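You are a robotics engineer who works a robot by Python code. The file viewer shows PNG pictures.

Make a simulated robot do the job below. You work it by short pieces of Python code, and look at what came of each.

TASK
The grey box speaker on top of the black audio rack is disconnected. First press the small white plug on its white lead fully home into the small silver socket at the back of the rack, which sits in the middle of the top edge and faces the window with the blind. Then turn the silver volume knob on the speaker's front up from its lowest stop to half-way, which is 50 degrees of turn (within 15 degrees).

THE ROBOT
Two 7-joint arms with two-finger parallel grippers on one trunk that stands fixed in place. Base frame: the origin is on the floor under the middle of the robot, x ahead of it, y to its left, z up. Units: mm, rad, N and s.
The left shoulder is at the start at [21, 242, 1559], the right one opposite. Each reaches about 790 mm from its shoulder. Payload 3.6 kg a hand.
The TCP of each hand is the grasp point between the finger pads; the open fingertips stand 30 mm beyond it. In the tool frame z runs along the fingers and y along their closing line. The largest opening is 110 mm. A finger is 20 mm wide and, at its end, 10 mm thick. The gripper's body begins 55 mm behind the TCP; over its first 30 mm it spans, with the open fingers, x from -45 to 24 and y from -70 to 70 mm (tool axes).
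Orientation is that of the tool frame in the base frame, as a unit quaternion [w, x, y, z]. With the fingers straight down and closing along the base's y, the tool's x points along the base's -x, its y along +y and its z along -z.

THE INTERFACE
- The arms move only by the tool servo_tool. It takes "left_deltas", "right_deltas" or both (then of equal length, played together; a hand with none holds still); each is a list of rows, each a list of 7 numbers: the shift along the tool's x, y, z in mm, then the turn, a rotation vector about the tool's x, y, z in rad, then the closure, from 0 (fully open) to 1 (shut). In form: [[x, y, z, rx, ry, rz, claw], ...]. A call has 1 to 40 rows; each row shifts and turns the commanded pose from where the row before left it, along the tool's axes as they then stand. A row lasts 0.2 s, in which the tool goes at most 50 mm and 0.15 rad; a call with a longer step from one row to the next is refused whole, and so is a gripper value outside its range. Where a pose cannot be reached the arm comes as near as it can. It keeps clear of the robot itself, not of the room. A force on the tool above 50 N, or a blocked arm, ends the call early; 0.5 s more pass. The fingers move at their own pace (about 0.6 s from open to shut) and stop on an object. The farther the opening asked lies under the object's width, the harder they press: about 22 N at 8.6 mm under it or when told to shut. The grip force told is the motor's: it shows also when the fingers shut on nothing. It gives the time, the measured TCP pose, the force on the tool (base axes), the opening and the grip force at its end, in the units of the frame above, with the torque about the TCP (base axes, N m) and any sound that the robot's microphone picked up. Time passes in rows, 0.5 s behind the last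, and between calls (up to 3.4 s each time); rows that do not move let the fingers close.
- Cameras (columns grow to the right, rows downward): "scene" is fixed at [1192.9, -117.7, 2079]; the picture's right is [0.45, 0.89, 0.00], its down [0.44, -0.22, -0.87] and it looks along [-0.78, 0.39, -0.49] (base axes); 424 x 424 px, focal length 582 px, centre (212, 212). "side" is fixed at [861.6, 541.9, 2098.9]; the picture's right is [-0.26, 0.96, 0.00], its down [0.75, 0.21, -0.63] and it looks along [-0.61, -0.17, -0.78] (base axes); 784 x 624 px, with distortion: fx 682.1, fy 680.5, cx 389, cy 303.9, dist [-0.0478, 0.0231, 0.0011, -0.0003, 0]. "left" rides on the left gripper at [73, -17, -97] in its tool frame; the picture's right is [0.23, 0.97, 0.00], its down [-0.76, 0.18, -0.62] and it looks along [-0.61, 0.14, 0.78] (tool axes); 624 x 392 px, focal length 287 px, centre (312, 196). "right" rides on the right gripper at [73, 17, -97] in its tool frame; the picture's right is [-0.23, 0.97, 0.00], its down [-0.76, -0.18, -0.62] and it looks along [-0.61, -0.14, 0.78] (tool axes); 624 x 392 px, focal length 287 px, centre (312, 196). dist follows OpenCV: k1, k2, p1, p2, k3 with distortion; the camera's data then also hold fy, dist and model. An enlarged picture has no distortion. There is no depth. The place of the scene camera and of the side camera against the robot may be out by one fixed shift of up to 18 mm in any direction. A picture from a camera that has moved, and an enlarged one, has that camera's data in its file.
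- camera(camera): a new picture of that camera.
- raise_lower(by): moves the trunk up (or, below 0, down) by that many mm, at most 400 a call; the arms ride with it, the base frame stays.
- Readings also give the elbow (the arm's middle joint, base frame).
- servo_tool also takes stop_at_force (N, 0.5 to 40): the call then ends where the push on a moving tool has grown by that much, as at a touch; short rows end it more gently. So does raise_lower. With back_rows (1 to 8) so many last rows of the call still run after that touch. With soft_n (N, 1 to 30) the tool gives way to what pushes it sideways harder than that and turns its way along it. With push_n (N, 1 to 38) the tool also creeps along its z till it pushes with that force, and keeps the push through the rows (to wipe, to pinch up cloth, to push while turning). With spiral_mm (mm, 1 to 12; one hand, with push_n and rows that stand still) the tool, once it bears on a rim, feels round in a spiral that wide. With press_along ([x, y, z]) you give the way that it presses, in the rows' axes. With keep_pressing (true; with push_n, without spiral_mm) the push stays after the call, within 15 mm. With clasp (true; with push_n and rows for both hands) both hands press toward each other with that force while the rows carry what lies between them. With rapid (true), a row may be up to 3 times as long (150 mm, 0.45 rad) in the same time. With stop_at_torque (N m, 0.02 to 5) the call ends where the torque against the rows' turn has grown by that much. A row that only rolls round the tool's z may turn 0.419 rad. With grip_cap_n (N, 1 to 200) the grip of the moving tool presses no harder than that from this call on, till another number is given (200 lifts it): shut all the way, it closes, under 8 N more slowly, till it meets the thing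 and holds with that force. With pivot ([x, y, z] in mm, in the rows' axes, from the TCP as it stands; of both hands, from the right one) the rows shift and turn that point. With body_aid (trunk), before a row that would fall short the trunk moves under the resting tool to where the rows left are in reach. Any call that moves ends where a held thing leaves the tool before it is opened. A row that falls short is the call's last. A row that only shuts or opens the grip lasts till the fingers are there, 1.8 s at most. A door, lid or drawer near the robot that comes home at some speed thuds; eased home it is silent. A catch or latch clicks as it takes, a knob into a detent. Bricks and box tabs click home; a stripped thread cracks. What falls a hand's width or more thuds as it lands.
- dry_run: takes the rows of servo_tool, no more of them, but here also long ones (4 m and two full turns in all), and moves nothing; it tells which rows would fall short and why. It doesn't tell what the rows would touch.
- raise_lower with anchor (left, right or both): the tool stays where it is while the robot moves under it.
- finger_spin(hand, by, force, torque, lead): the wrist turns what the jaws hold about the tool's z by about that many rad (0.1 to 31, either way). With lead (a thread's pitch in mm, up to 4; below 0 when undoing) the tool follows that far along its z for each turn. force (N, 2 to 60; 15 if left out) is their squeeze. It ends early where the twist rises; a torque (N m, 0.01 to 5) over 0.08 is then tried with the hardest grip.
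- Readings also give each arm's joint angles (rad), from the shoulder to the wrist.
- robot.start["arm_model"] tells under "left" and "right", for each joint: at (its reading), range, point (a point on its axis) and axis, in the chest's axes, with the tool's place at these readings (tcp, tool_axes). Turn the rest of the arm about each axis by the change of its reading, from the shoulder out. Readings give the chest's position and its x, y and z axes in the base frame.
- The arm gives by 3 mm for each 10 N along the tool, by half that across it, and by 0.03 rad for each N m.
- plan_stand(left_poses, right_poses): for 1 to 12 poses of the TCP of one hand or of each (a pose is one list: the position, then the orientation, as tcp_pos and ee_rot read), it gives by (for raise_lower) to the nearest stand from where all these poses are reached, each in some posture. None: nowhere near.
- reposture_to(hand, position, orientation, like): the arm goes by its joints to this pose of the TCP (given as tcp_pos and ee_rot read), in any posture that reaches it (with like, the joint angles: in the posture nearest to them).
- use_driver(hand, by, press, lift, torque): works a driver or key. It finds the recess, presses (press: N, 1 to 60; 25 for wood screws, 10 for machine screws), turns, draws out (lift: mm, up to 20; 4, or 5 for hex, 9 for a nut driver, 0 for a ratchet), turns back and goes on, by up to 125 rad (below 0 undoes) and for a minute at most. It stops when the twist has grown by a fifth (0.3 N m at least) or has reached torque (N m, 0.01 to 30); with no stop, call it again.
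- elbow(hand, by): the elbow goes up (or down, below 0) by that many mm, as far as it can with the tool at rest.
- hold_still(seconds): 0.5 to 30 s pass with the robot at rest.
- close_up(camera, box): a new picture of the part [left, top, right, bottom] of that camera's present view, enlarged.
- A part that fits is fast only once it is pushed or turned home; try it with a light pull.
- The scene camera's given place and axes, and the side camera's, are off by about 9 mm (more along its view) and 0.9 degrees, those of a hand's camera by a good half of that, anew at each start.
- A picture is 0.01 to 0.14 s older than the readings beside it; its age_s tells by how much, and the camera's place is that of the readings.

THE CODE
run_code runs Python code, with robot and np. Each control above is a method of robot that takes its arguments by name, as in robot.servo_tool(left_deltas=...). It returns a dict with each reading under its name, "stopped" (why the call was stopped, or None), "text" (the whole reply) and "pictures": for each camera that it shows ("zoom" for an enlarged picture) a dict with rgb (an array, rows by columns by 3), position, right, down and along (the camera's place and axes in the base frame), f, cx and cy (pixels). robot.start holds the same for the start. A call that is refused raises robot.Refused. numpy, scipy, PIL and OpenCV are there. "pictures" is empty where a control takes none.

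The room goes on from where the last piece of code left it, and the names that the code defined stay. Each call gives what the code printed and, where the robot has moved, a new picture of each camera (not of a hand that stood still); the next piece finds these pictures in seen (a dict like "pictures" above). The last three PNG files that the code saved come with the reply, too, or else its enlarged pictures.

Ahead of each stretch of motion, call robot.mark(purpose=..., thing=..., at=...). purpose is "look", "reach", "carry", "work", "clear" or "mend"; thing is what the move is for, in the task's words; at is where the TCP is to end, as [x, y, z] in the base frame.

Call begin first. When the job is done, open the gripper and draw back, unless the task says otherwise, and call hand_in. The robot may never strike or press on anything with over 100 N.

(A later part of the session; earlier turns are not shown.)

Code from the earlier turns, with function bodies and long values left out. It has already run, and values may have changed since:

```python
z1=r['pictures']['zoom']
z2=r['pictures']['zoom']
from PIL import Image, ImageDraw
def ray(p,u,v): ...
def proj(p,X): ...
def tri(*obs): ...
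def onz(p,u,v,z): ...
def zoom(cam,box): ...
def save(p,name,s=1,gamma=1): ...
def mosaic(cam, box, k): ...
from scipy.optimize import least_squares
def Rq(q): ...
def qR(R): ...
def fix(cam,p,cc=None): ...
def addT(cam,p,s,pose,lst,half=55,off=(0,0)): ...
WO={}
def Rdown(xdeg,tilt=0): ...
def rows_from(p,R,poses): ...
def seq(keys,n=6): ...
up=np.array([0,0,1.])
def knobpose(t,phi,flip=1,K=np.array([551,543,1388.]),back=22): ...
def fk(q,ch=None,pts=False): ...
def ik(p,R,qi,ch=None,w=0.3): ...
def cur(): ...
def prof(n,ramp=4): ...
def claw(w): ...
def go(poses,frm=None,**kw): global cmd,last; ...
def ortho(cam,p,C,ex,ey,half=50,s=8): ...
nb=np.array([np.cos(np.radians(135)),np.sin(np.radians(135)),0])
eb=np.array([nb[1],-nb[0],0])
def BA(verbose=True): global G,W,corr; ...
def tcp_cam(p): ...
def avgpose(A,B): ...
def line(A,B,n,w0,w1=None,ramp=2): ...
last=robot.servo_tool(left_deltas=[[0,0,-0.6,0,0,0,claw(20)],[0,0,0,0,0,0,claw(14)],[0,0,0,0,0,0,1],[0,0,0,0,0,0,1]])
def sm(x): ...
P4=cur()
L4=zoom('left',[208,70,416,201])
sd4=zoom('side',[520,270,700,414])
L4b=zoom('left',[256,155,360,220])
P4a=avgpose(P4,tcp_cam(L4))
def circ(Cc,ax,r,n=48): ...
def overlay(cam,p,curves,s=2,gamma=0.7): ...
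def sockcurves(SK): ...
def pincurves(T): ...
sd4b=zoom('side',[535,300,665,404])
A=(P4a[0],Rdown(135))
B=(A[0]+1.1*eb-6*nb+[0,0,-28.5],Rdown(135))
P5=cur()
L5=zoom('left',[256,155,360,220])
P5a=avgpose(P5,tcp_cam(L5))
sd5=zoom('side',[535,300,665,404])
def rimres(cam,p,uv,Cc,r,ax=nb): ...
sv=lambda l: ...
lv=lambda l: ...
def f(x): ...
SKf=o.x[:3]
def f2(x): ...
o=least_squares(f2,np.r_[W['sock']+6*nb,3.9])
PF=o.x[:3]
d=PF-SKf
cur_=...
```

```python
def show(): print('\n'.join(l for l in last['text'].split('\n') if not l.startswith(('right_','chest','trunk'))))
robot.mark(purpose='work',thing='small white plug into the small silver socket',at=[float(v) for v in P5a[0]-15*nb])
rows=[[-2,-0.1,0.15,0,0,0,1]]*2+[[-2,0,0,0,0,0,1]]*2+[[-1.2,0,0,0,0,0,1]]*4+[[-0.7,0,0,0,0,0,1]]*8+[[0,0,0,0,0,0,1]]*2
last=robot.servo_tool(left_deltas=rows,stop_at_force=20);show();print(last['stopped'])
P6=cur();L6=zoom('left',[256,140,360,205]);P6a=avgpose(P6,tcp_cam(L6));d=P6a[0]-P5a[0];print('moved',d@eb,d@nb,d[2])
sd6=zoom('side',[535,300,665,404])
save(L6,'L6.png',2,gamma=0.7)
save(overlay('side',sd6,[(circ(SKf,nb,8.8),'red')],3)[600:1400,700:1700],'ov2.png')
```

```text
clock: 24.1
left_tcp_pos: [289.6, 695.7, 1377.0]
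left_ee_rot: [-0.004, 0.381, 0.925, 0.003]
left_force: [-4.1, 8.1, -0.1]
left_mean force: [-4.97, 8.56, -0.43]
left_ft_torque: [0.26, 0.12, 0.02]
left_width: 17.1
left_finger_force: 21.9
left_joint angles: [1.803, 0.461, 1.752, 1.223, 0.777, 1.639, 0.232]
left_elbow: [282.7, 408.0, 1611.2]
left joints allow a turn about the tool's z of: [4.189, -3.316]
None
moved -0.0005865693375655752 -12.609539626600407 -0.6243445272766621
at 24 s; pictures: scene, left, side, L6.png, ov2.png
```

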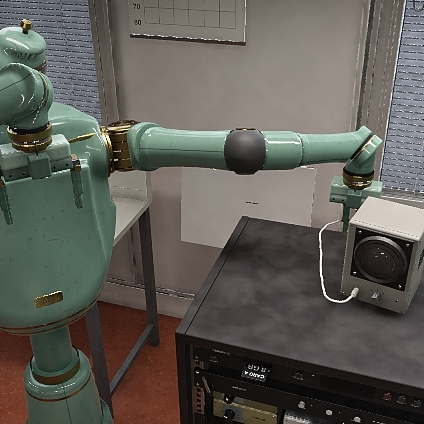

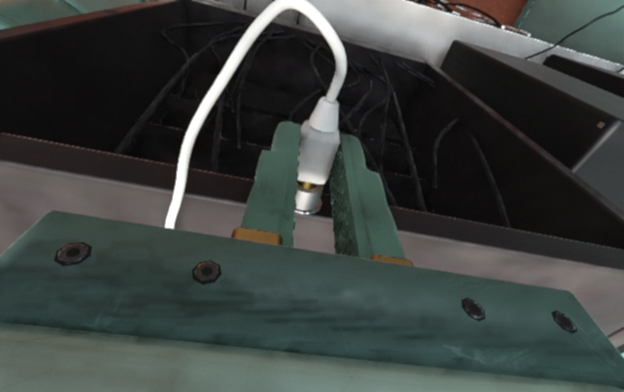

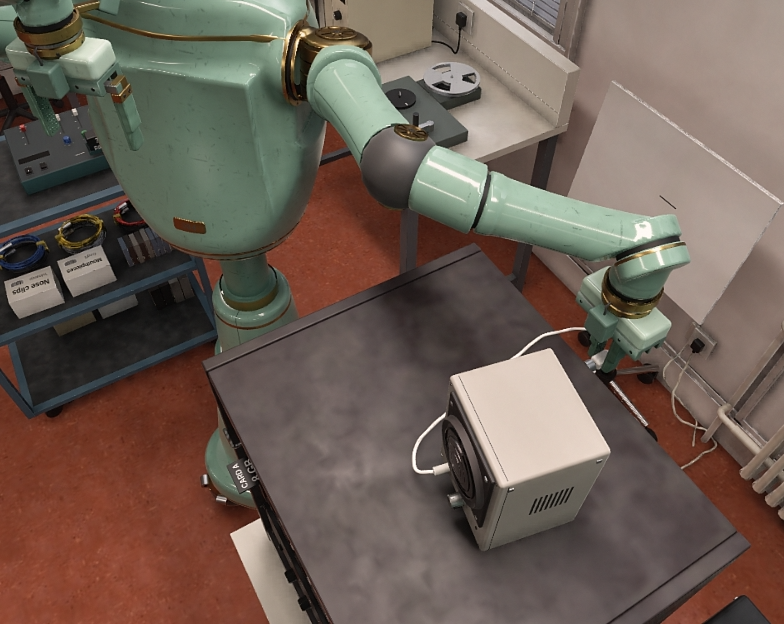

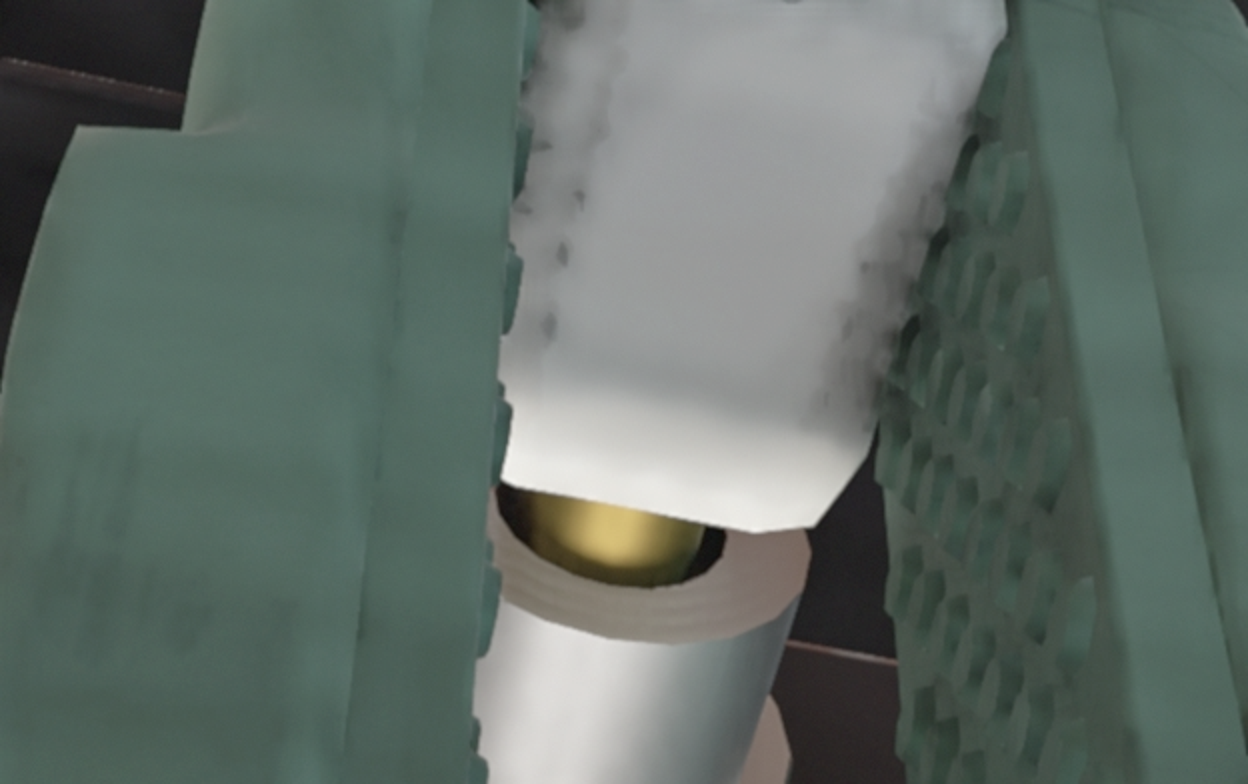

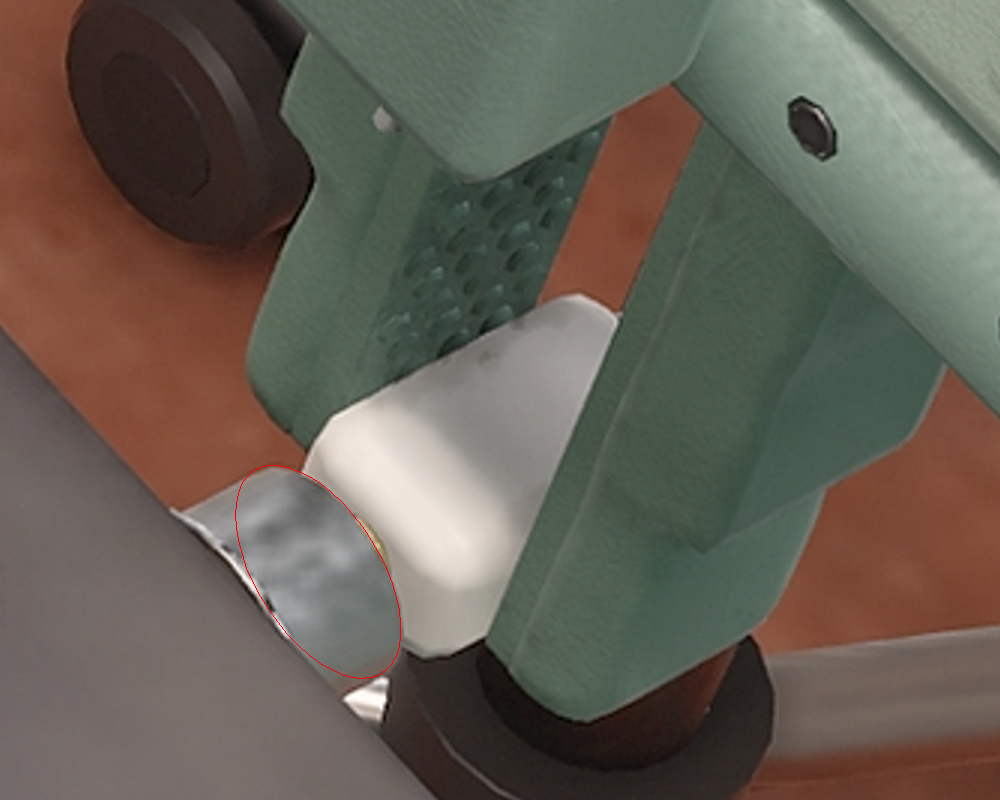

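```python
rows=[[-0.9,0,0,0,0,0,1]]*10+[[0,0,0,0,0,0,1]]*2
last=robot.servo_tool(left_deltas=rows,stop_at_force=15);show();print(last['stopped'])
P6=cur();L6=zoom('left',[256,140,360,205]);P6a=avgpose(P6,tcp_cam(L6));d=P6a[0]-P5a[0];print('moved',d@eb,d@nb,d[2])
sd6=zoom('side',[535,300,665,404])
save(L6,'L6.png',2,gamma=0.7)
save(overlay('side',sd6,[(circ(SKf,nb,8.8),'red')],3)[600:1400,700:1700],'ov2.png')
```

```text
clock: 26.7
left_tcp_pos: [292.4, 692.9, 1376.1]
left_ee_rot: [-0.008, 0.381, 0.925, 0.003]
left_force: [-10.3, 14.2, -2.5]
left_mean force: [-9.89, 13.85, -1.39]
left_ft_torque: [0.34, 0.22, 0.03]
left_width: 17.1
left_finger_force: 21.9
left_joint angles: [1.799, 0.44, 1.751, 1.236, 0.778, 1.637, 0.241]
left_elbow: [285.0, 401.7, 1615.2]
left joints allow a turn about the tool's z of: [4.189, -3.316]
heard: snap
None
moved -0.4490933295586855 -15.890056437760277 -0.9099696279786258
at 27 s; pictures: scene, left, side, L6.png, ov2.png
```

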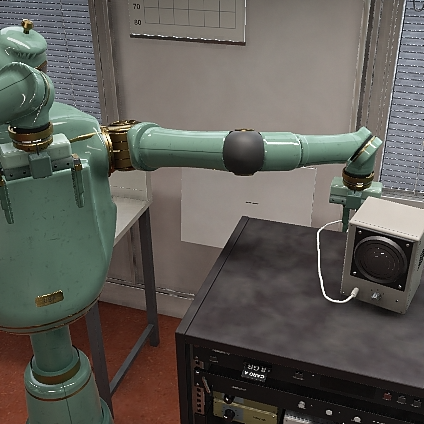

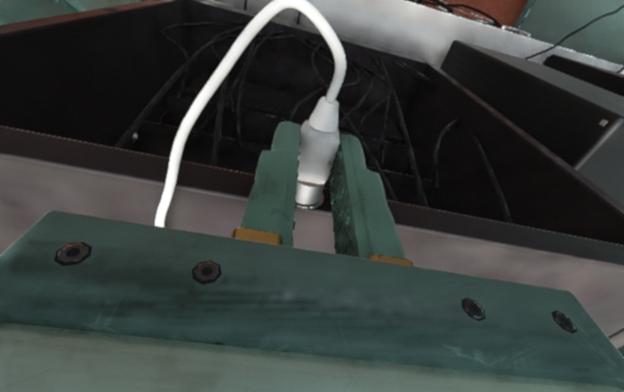

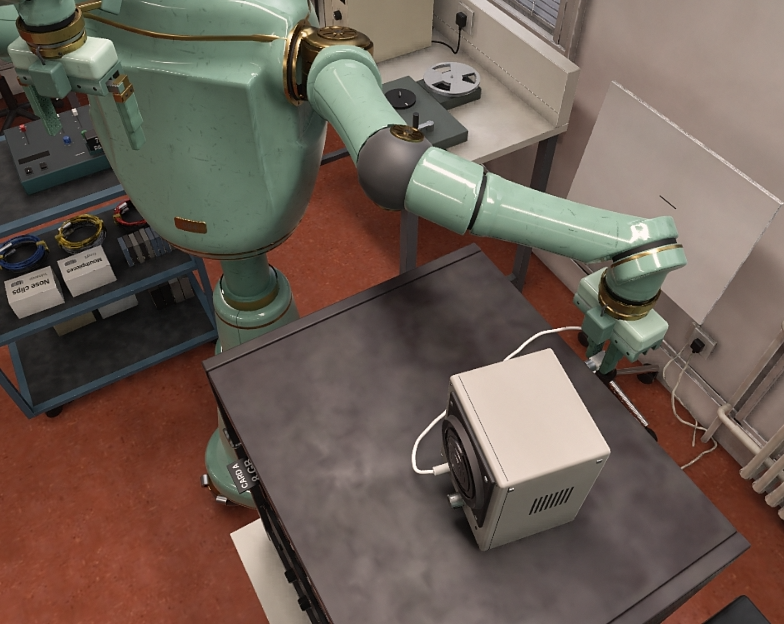

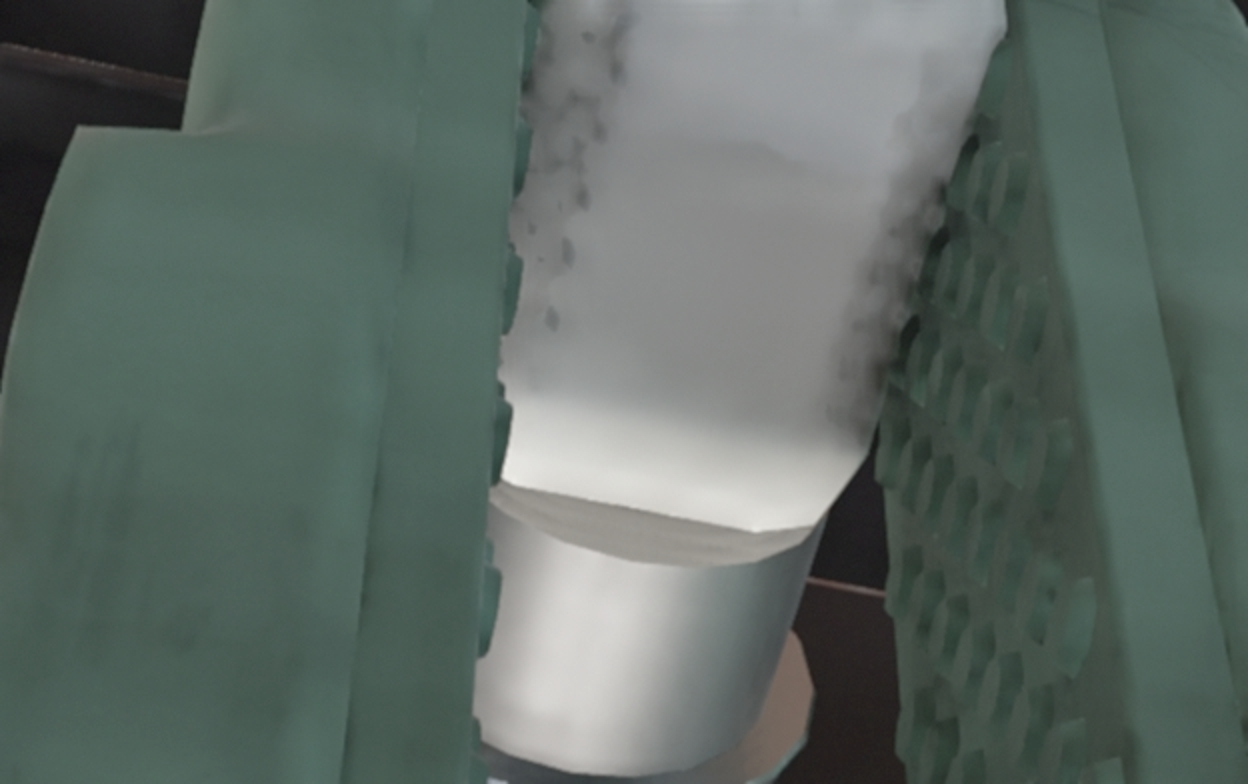

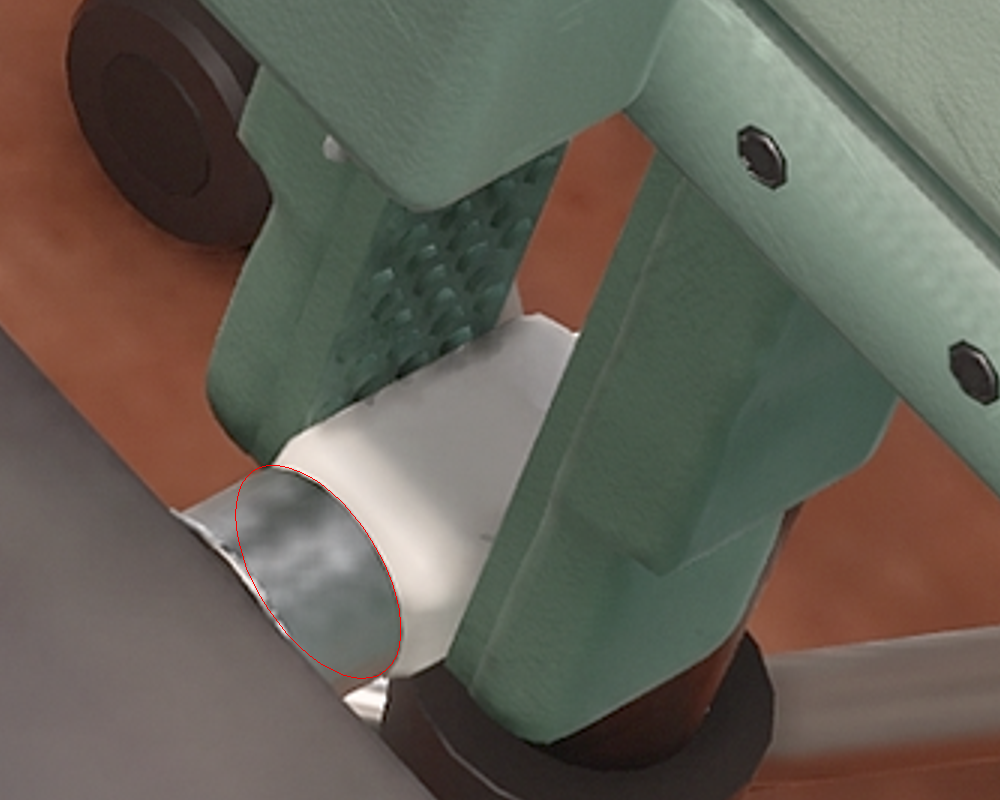

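```python
robot.mark(purpose='work',thing='small white plug (light pull to check that it holds)',at=[float(v) for v in P6a[0]])
last=robot.servo_tool(left_deltas=[[2.5,0,0,0,0,0,1]]*3+[[0,0,0,0,0,0,1]]*2);show()
F=np.array(last['left_mean force'])@nb;print('F',F)
if F>1:
    k=7.5/(16.8-F);dx=min(8,(F+2.5)*k*0.9);print(k,dx)
    last=robot.servo_tool(left_deltas=[[dx/4,0,0,0,0,0,1]]*4+[[0,0,0,0,0,0,1]]*2);show()
    print('F',np.array(last['left_mean force'])@nb)
P7=cur();L7=zoom('left',[256,140,360,205]);P7a=avgpose(P7,tcp_cam(L7));d=P7a[0]-P5a[0];print('moved',d@eb,d@nb,d[2])
sd7=zoom('side',[535,300,665,404])
save(L7,'L6.png',2,gamma=0.7)
save(overlay('side',sd7,[(circ(SKf,nb,8.8),'red')],3)[600:1400,700:1700],'ov2.png')
```

```text
clock: 27.8
left_tcp_pos: [292.2, 693.1, 1376.0]
left_ee_rot: [-0.003, 0.381, 0.924, 0.002]
left_force: [-4.6, 6.6, 1.6]
left_mean force: [-4.5, 7.06, 1.63]
left_ft_torque: [0.15, 0.09, 0.02]
left_width: 17.1
left_finger_force: 21.8
left_joint angles: [1.801, 0.456, 1.754, 1.225, 0.78, 1.642, 0.234]
left_elbow: [282.9, 404.5, 1616.4]
left joints allow a turn about the tool's z of: [4.189, -3.316]
F 8.17415439051649
0.869479972114766 8
clock: 29.1
left_tcp_pos: [291.9, 692.6, 1375.8]
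left_ee_rot: [0.003, 0.382, 0.924, -0.001]
left_force: [4.5, -4.6, -2.4]
left_mean force: [3.68, -3.97, -1.86]
left_ft_torque: [-0.08, -0.13, 0.01]
left_width: 17.1
left_finger_force: 22.4
left_joint angles: [1.806, 0.473, 1.758, 1.215, 0.778, 1.651, 0.22]
left_elbow: [280.0, 409.0, 1613.2]
left joints allow a turn about the tool's z of: [4.189, -3.316]
F -5.4093668760770885
moved -0.689288834229848 -15.462335059024085 -1.0863346299843215
at 29 s; pictures: scene, right, side, L6.png, ov2.png
```

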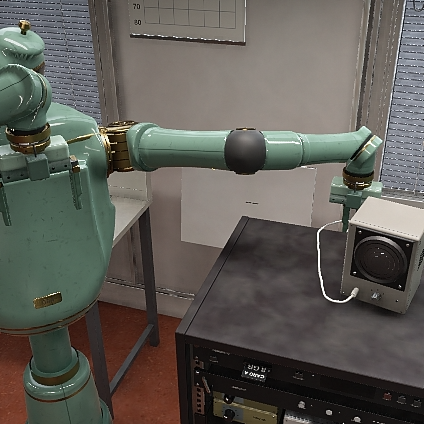

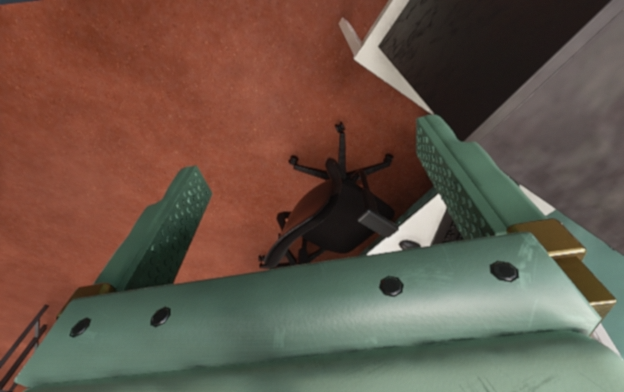

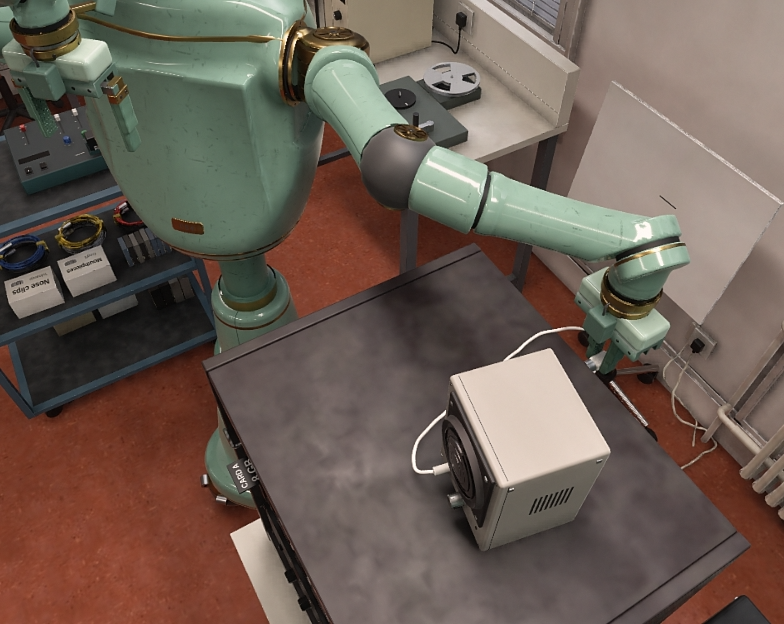

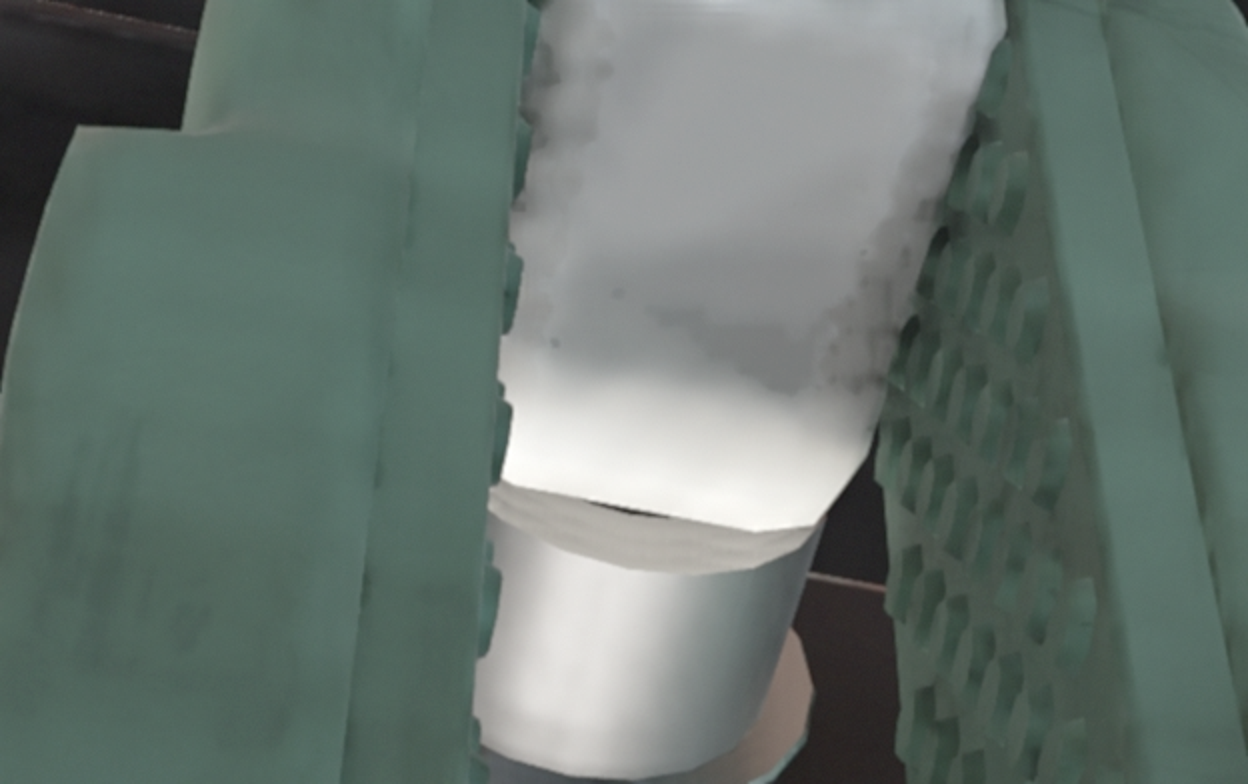

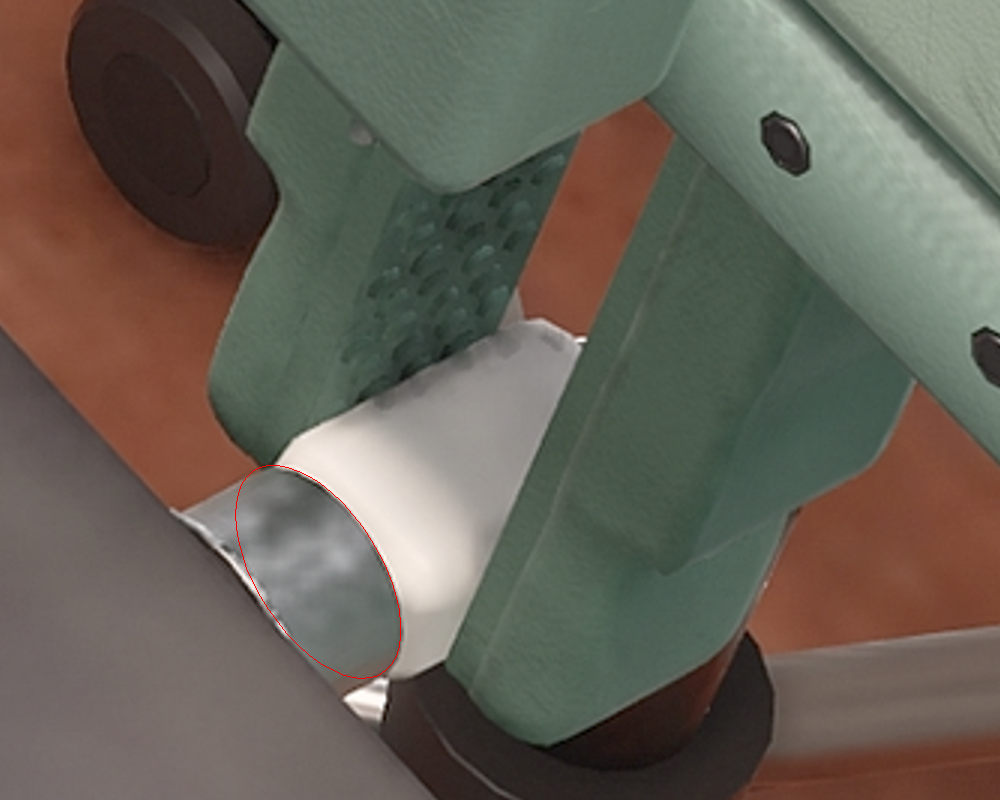

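```python
robot.mark(purpose='clear',thing='small white plug',at=[292,693,1450])
last=robot.servo_tool(left_deltas=[[-2.5,0.2,-0.3,0,0,0,1],[-2,0,-0.2,0,0,0,1],[0,0,0,0,0,0,1],[0,0,0,0,0,0,claw(30)]]);show()
L8=zoom('left',[230,80,400,220]);save(L8,'L8.png',1.5,gamma=0.8)
ka_=zoom('side',[405,440,535,544]);save(ka_,'ka.png',2,gamma=0.7)
kb_=zoom('scene',[340,255,410,325]);save(kb_,'kb.png',3,gamma=0.7)
```

```text
clock: 30.2
left_tcp_pos: [291.4, 691.4, 1378.5]
left_ee_rot: [-0.001, 0.383, 0.924, 0.0]
left_force: [-0.2, 0.0, 0.7]
left_mean force: [0.28, 0.07, -1.16]
left_ft_torque: [0.03, 0.02, 0.01]
left_width: 30.2
left_finger_force: 0.1
left_joint angles: [1.805, 0.463, 1.754, 1.218, 0.775, 1.653, 0.227]
left_elbow: [280.4, 408.3, 1612.6]
left joints allow a turn about the tool's z of: [4.189, -3.316]
at 30 s; pictures: scene, left, side, L8.png, ka.png, kb.png
```

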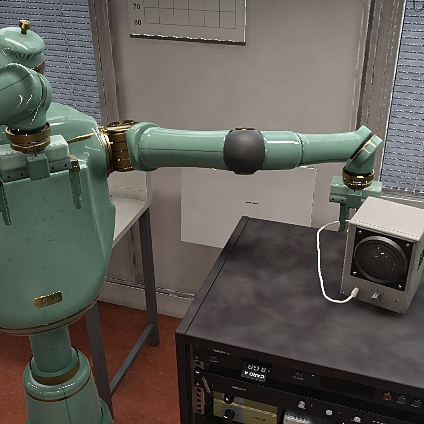

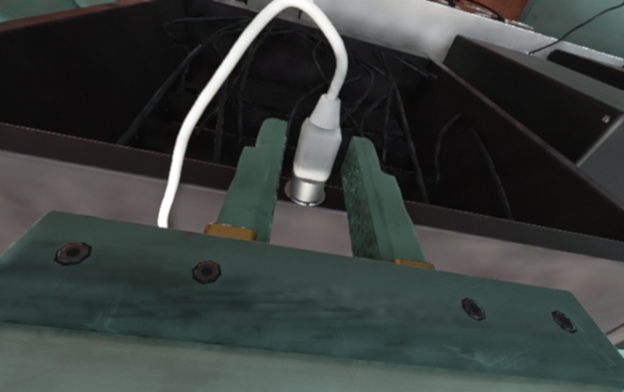

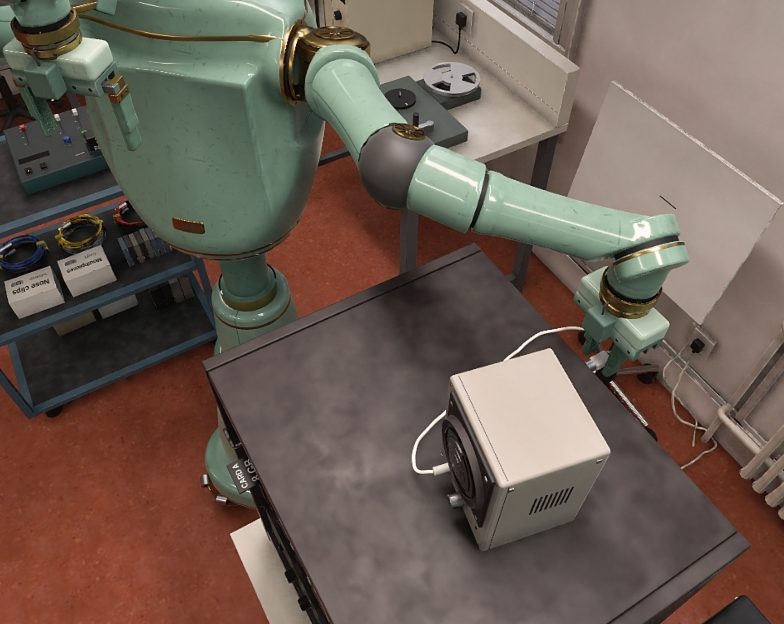

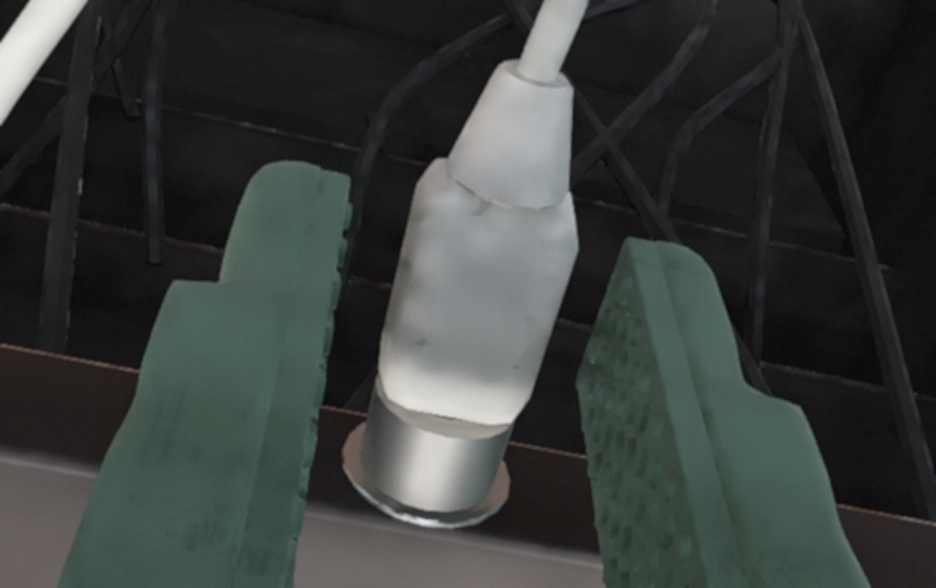

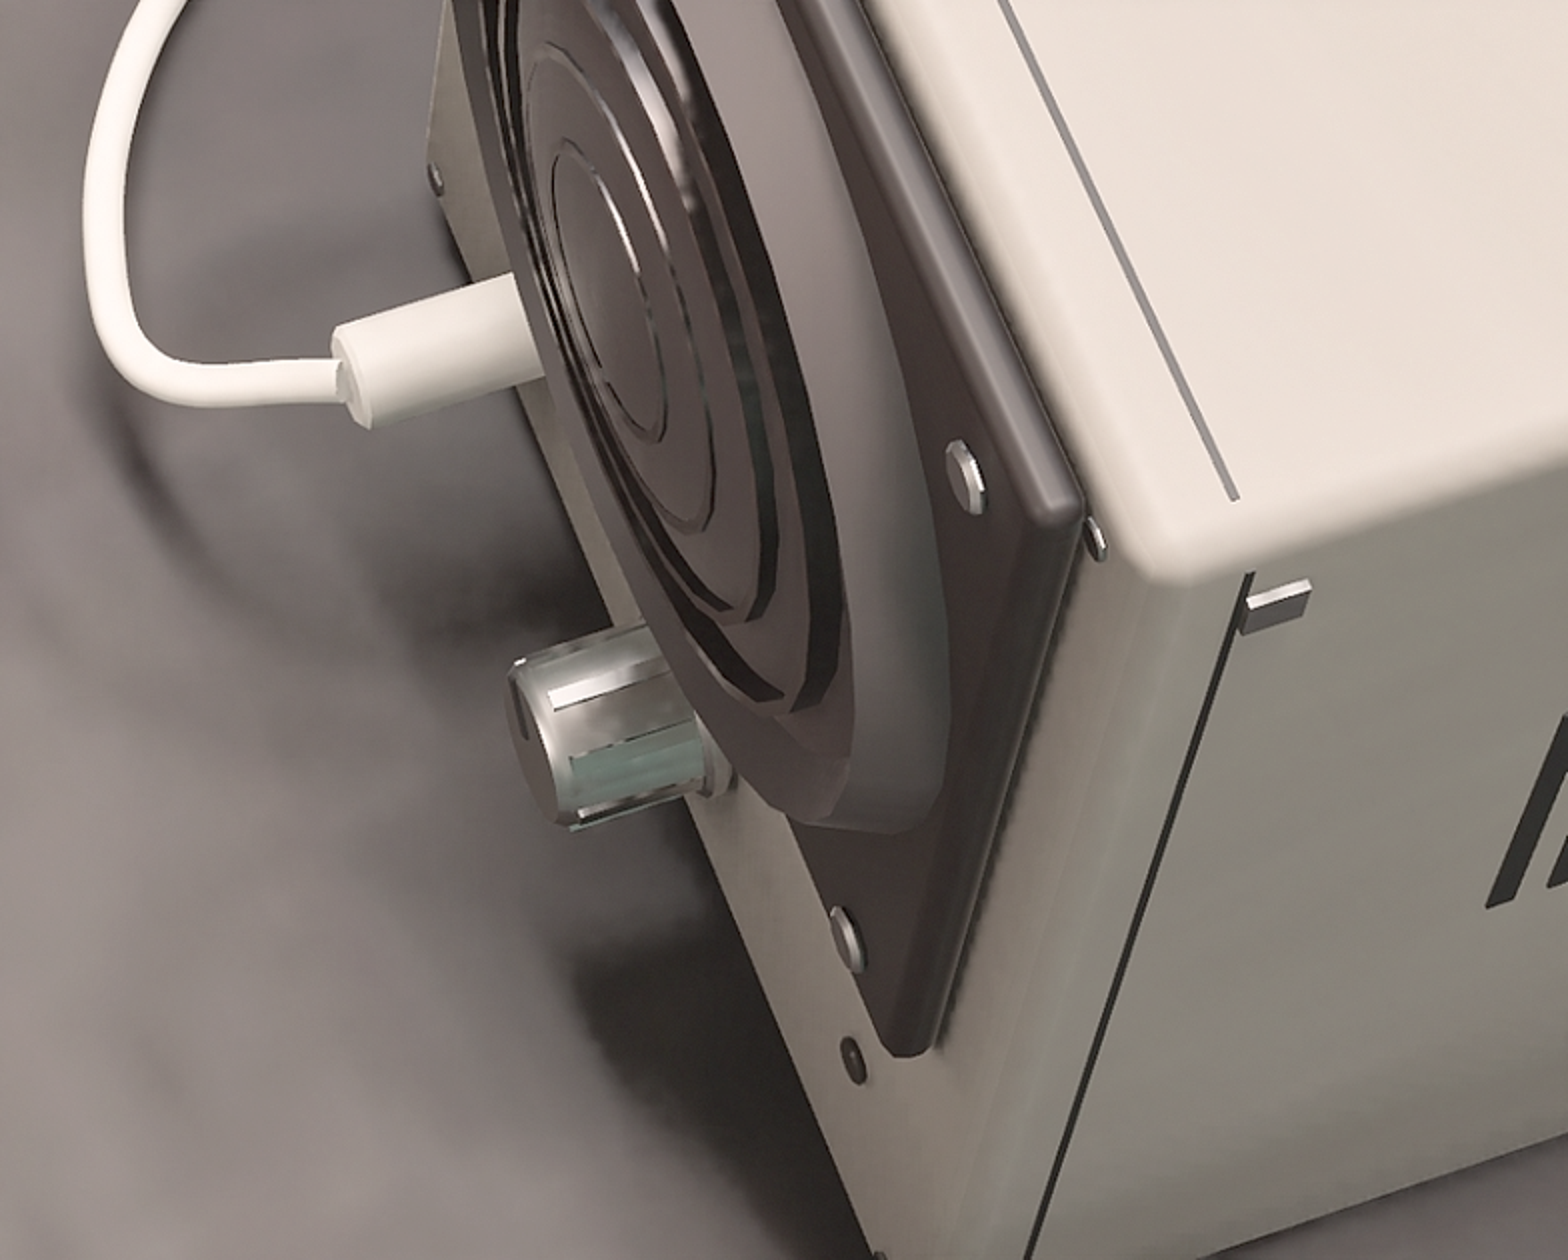

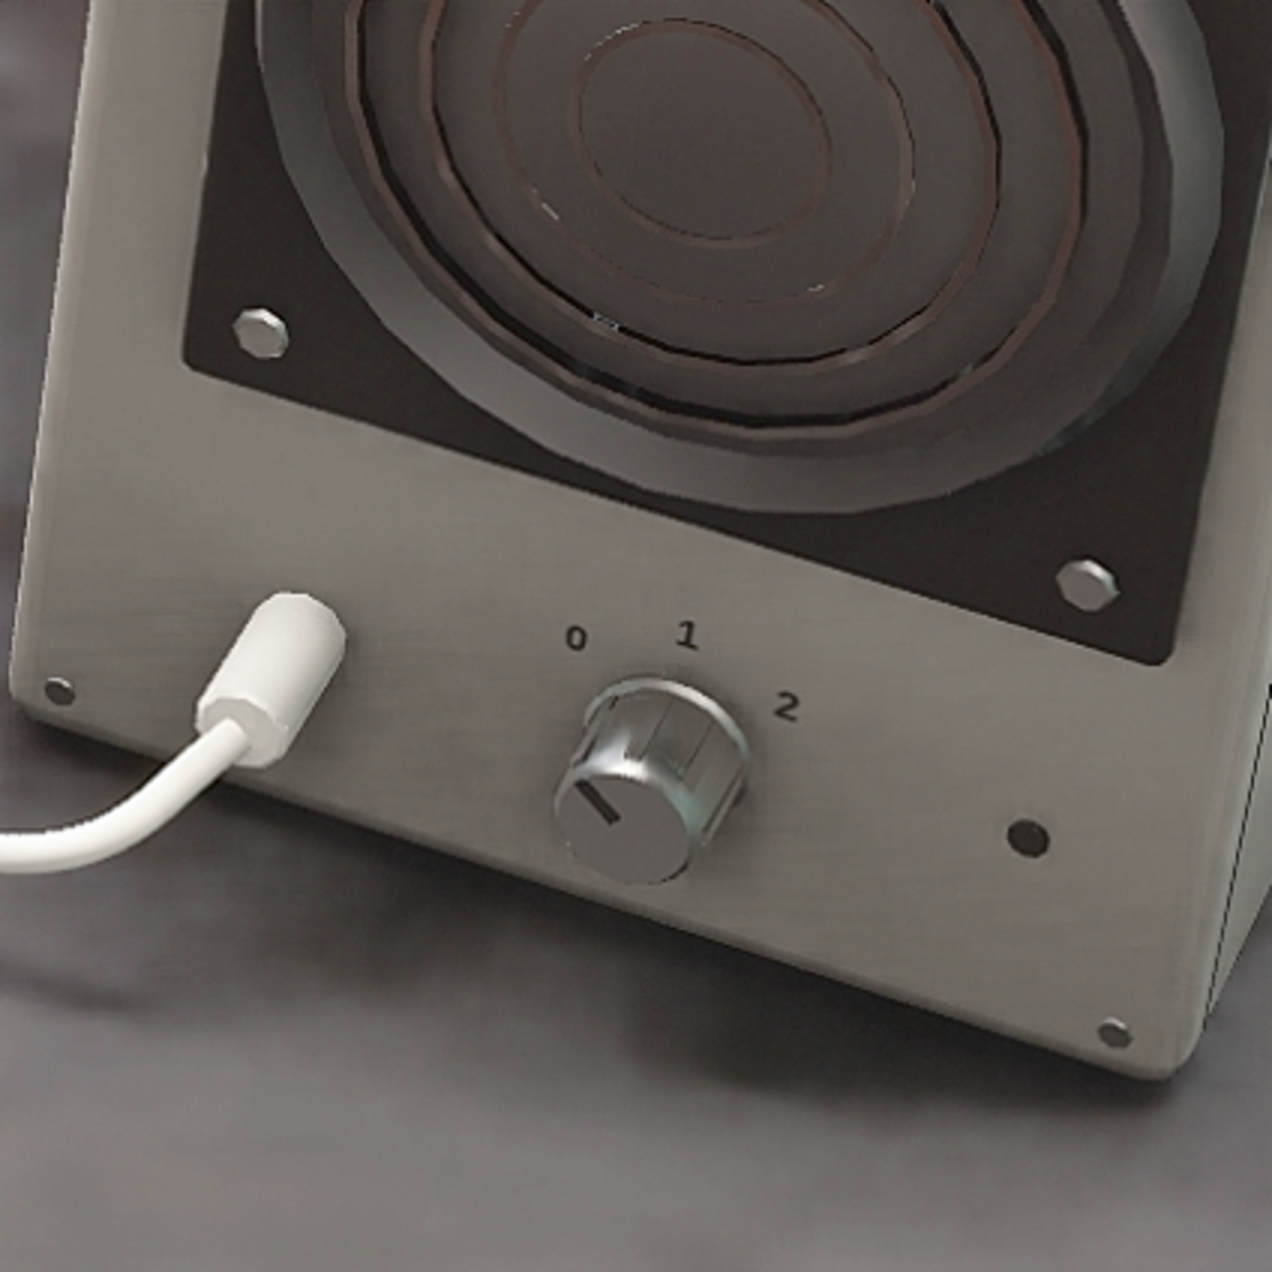

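```python
WO['bscrew']=[('side',ka_,846/2,941/2),('scene',kb_,1086/3,587/3)]
WO['led']=[('side',ka_,853/2,1060/2),('scene',kb_,1027/3,838/3)]
WO['lls']=[('side',ka_,435/2,179/2),('scene',kb_,59/3,690/3)]
WO['knob']=[('side',ka_,532/2,749/2),('scene',kb_,624/3,829/3)]
WO['markend']=[('side',ka_,526/2,738/2),('scene',kb_,615/3,821/3)]
WO['sleeve']=[('side',ka_,351/2,378/2),('scene',kb_,240/3,728/3)]
WO['cone']=[('side',ka_,608/2,291/2),('scene',kb_,702/3,134/3)]
BA()
kr=W['lrs']-W['lls'];kr[2]=0;kr/=np.linalg.norm(kr);kl=-kr;ka=np.array([kr[1],-kr[0],0]);print(np.degrees(np.arctan2(ka[1],ka[0])))
K0=W['knob']-ka*((W['knob']-W['led'])@ka+0.7)
MS=np.array([ka,kr,up])
for n in ['knob','markend','sleeve','cone','bscrew','led','lls','lrs']: print(n,MS@(W[n]-K0))
print('K0',K0)
save(np.hstack([ortho('scene',kb_,W['knob'],kr,up,25,14),ortho('scene',kb_,K0,kr,up,25,14)]),'o.png',gamma=0.7)
save(ortho('side',ka_,W['knob'],kr,-ka,70,7),'o2.png',gamma=0.7)
h1=zoom('side',[540,170,780,400]);save(h1,'h1.png',1.3)
```

```text
scene [11.63  -5.009 -9.83 ] [-0.523 -0.873  0.524]
side [  1.93    1.945 -15.664] [0.265 0.553 0.451]
left [-1.55   2.797  5.341] [ 0.034 -0.028 -0.123]
right [-0.  0.  0.] [ 0. -0. -0.]
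G [  9.745  24.184  46.021  25.321 -64.285  29.999   0.975] cost 19.036159391700018
rgroove [ 140.042  502.961 1358.951] [0.583 0.442 0.914]
fgroove [ 450.124  192.458 1359.177] [0.832 0.663 0.971]
pin [ 304.951  572.463 1367.828] [0.427 0.315 0.993]
tail [ 339.584  537.054 1368.289] [0.395 0.315 0.983]
bscrew [ 585.277  565.763 1427.929] [1.001 0.841 1.625]
led [ 580.39   569.311 1390.944] [0.985 0.821 1.657]
lrs [ 590.411  575.91  1370.103] [0.866 0.8   1.399]
lls [ 494.442  514.234 1370.099] [0.959 0.664 1.383]
knob [ 558.181  535.602 1388.731] [0.979 0.758 1.591]
pin4 [ 292.413  691.979 1378.692] [0.576 0.544 1.013]
sock [ 301.82   682.562 1349.83 ] [0.673 0.563 1.094]
markend [ 557.606  534.848 1389.588] [0.981 0.757 1.592]
sleeve [ 525.978  511.551 1388.007] [0.993 0.704 1.533]
cone [ 554.177  535.17  1474.231] [1.055 0.796 1.521]
  res ('side', ('s', 0, -1)) [ 1.52 -0.34]
  res ('side', ('s', 1, 1)) [ 2.23 -0.85]
  res ('side', ('s', 0, 1)) [ 2.249 -0.659]
-57.272431135274246
knob [17.05 -0.    0.  ]
markend [17.374 -0.892  0.857]
sleeve [ 19.872 -40.093  -0.724]
cone [15.249 -3.602 85.501]
bscrew [ 6.326 39.101 39.198]
led [ 0.7   36.908  2.213]
lls [  0.566 -65.172 -18.631]
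lrs [  0.566  48.906 -18.628]
K0 [ 548.963  549.945 1388.731]
at 30 s; pictures: o.png, o2.png, h1.png
```

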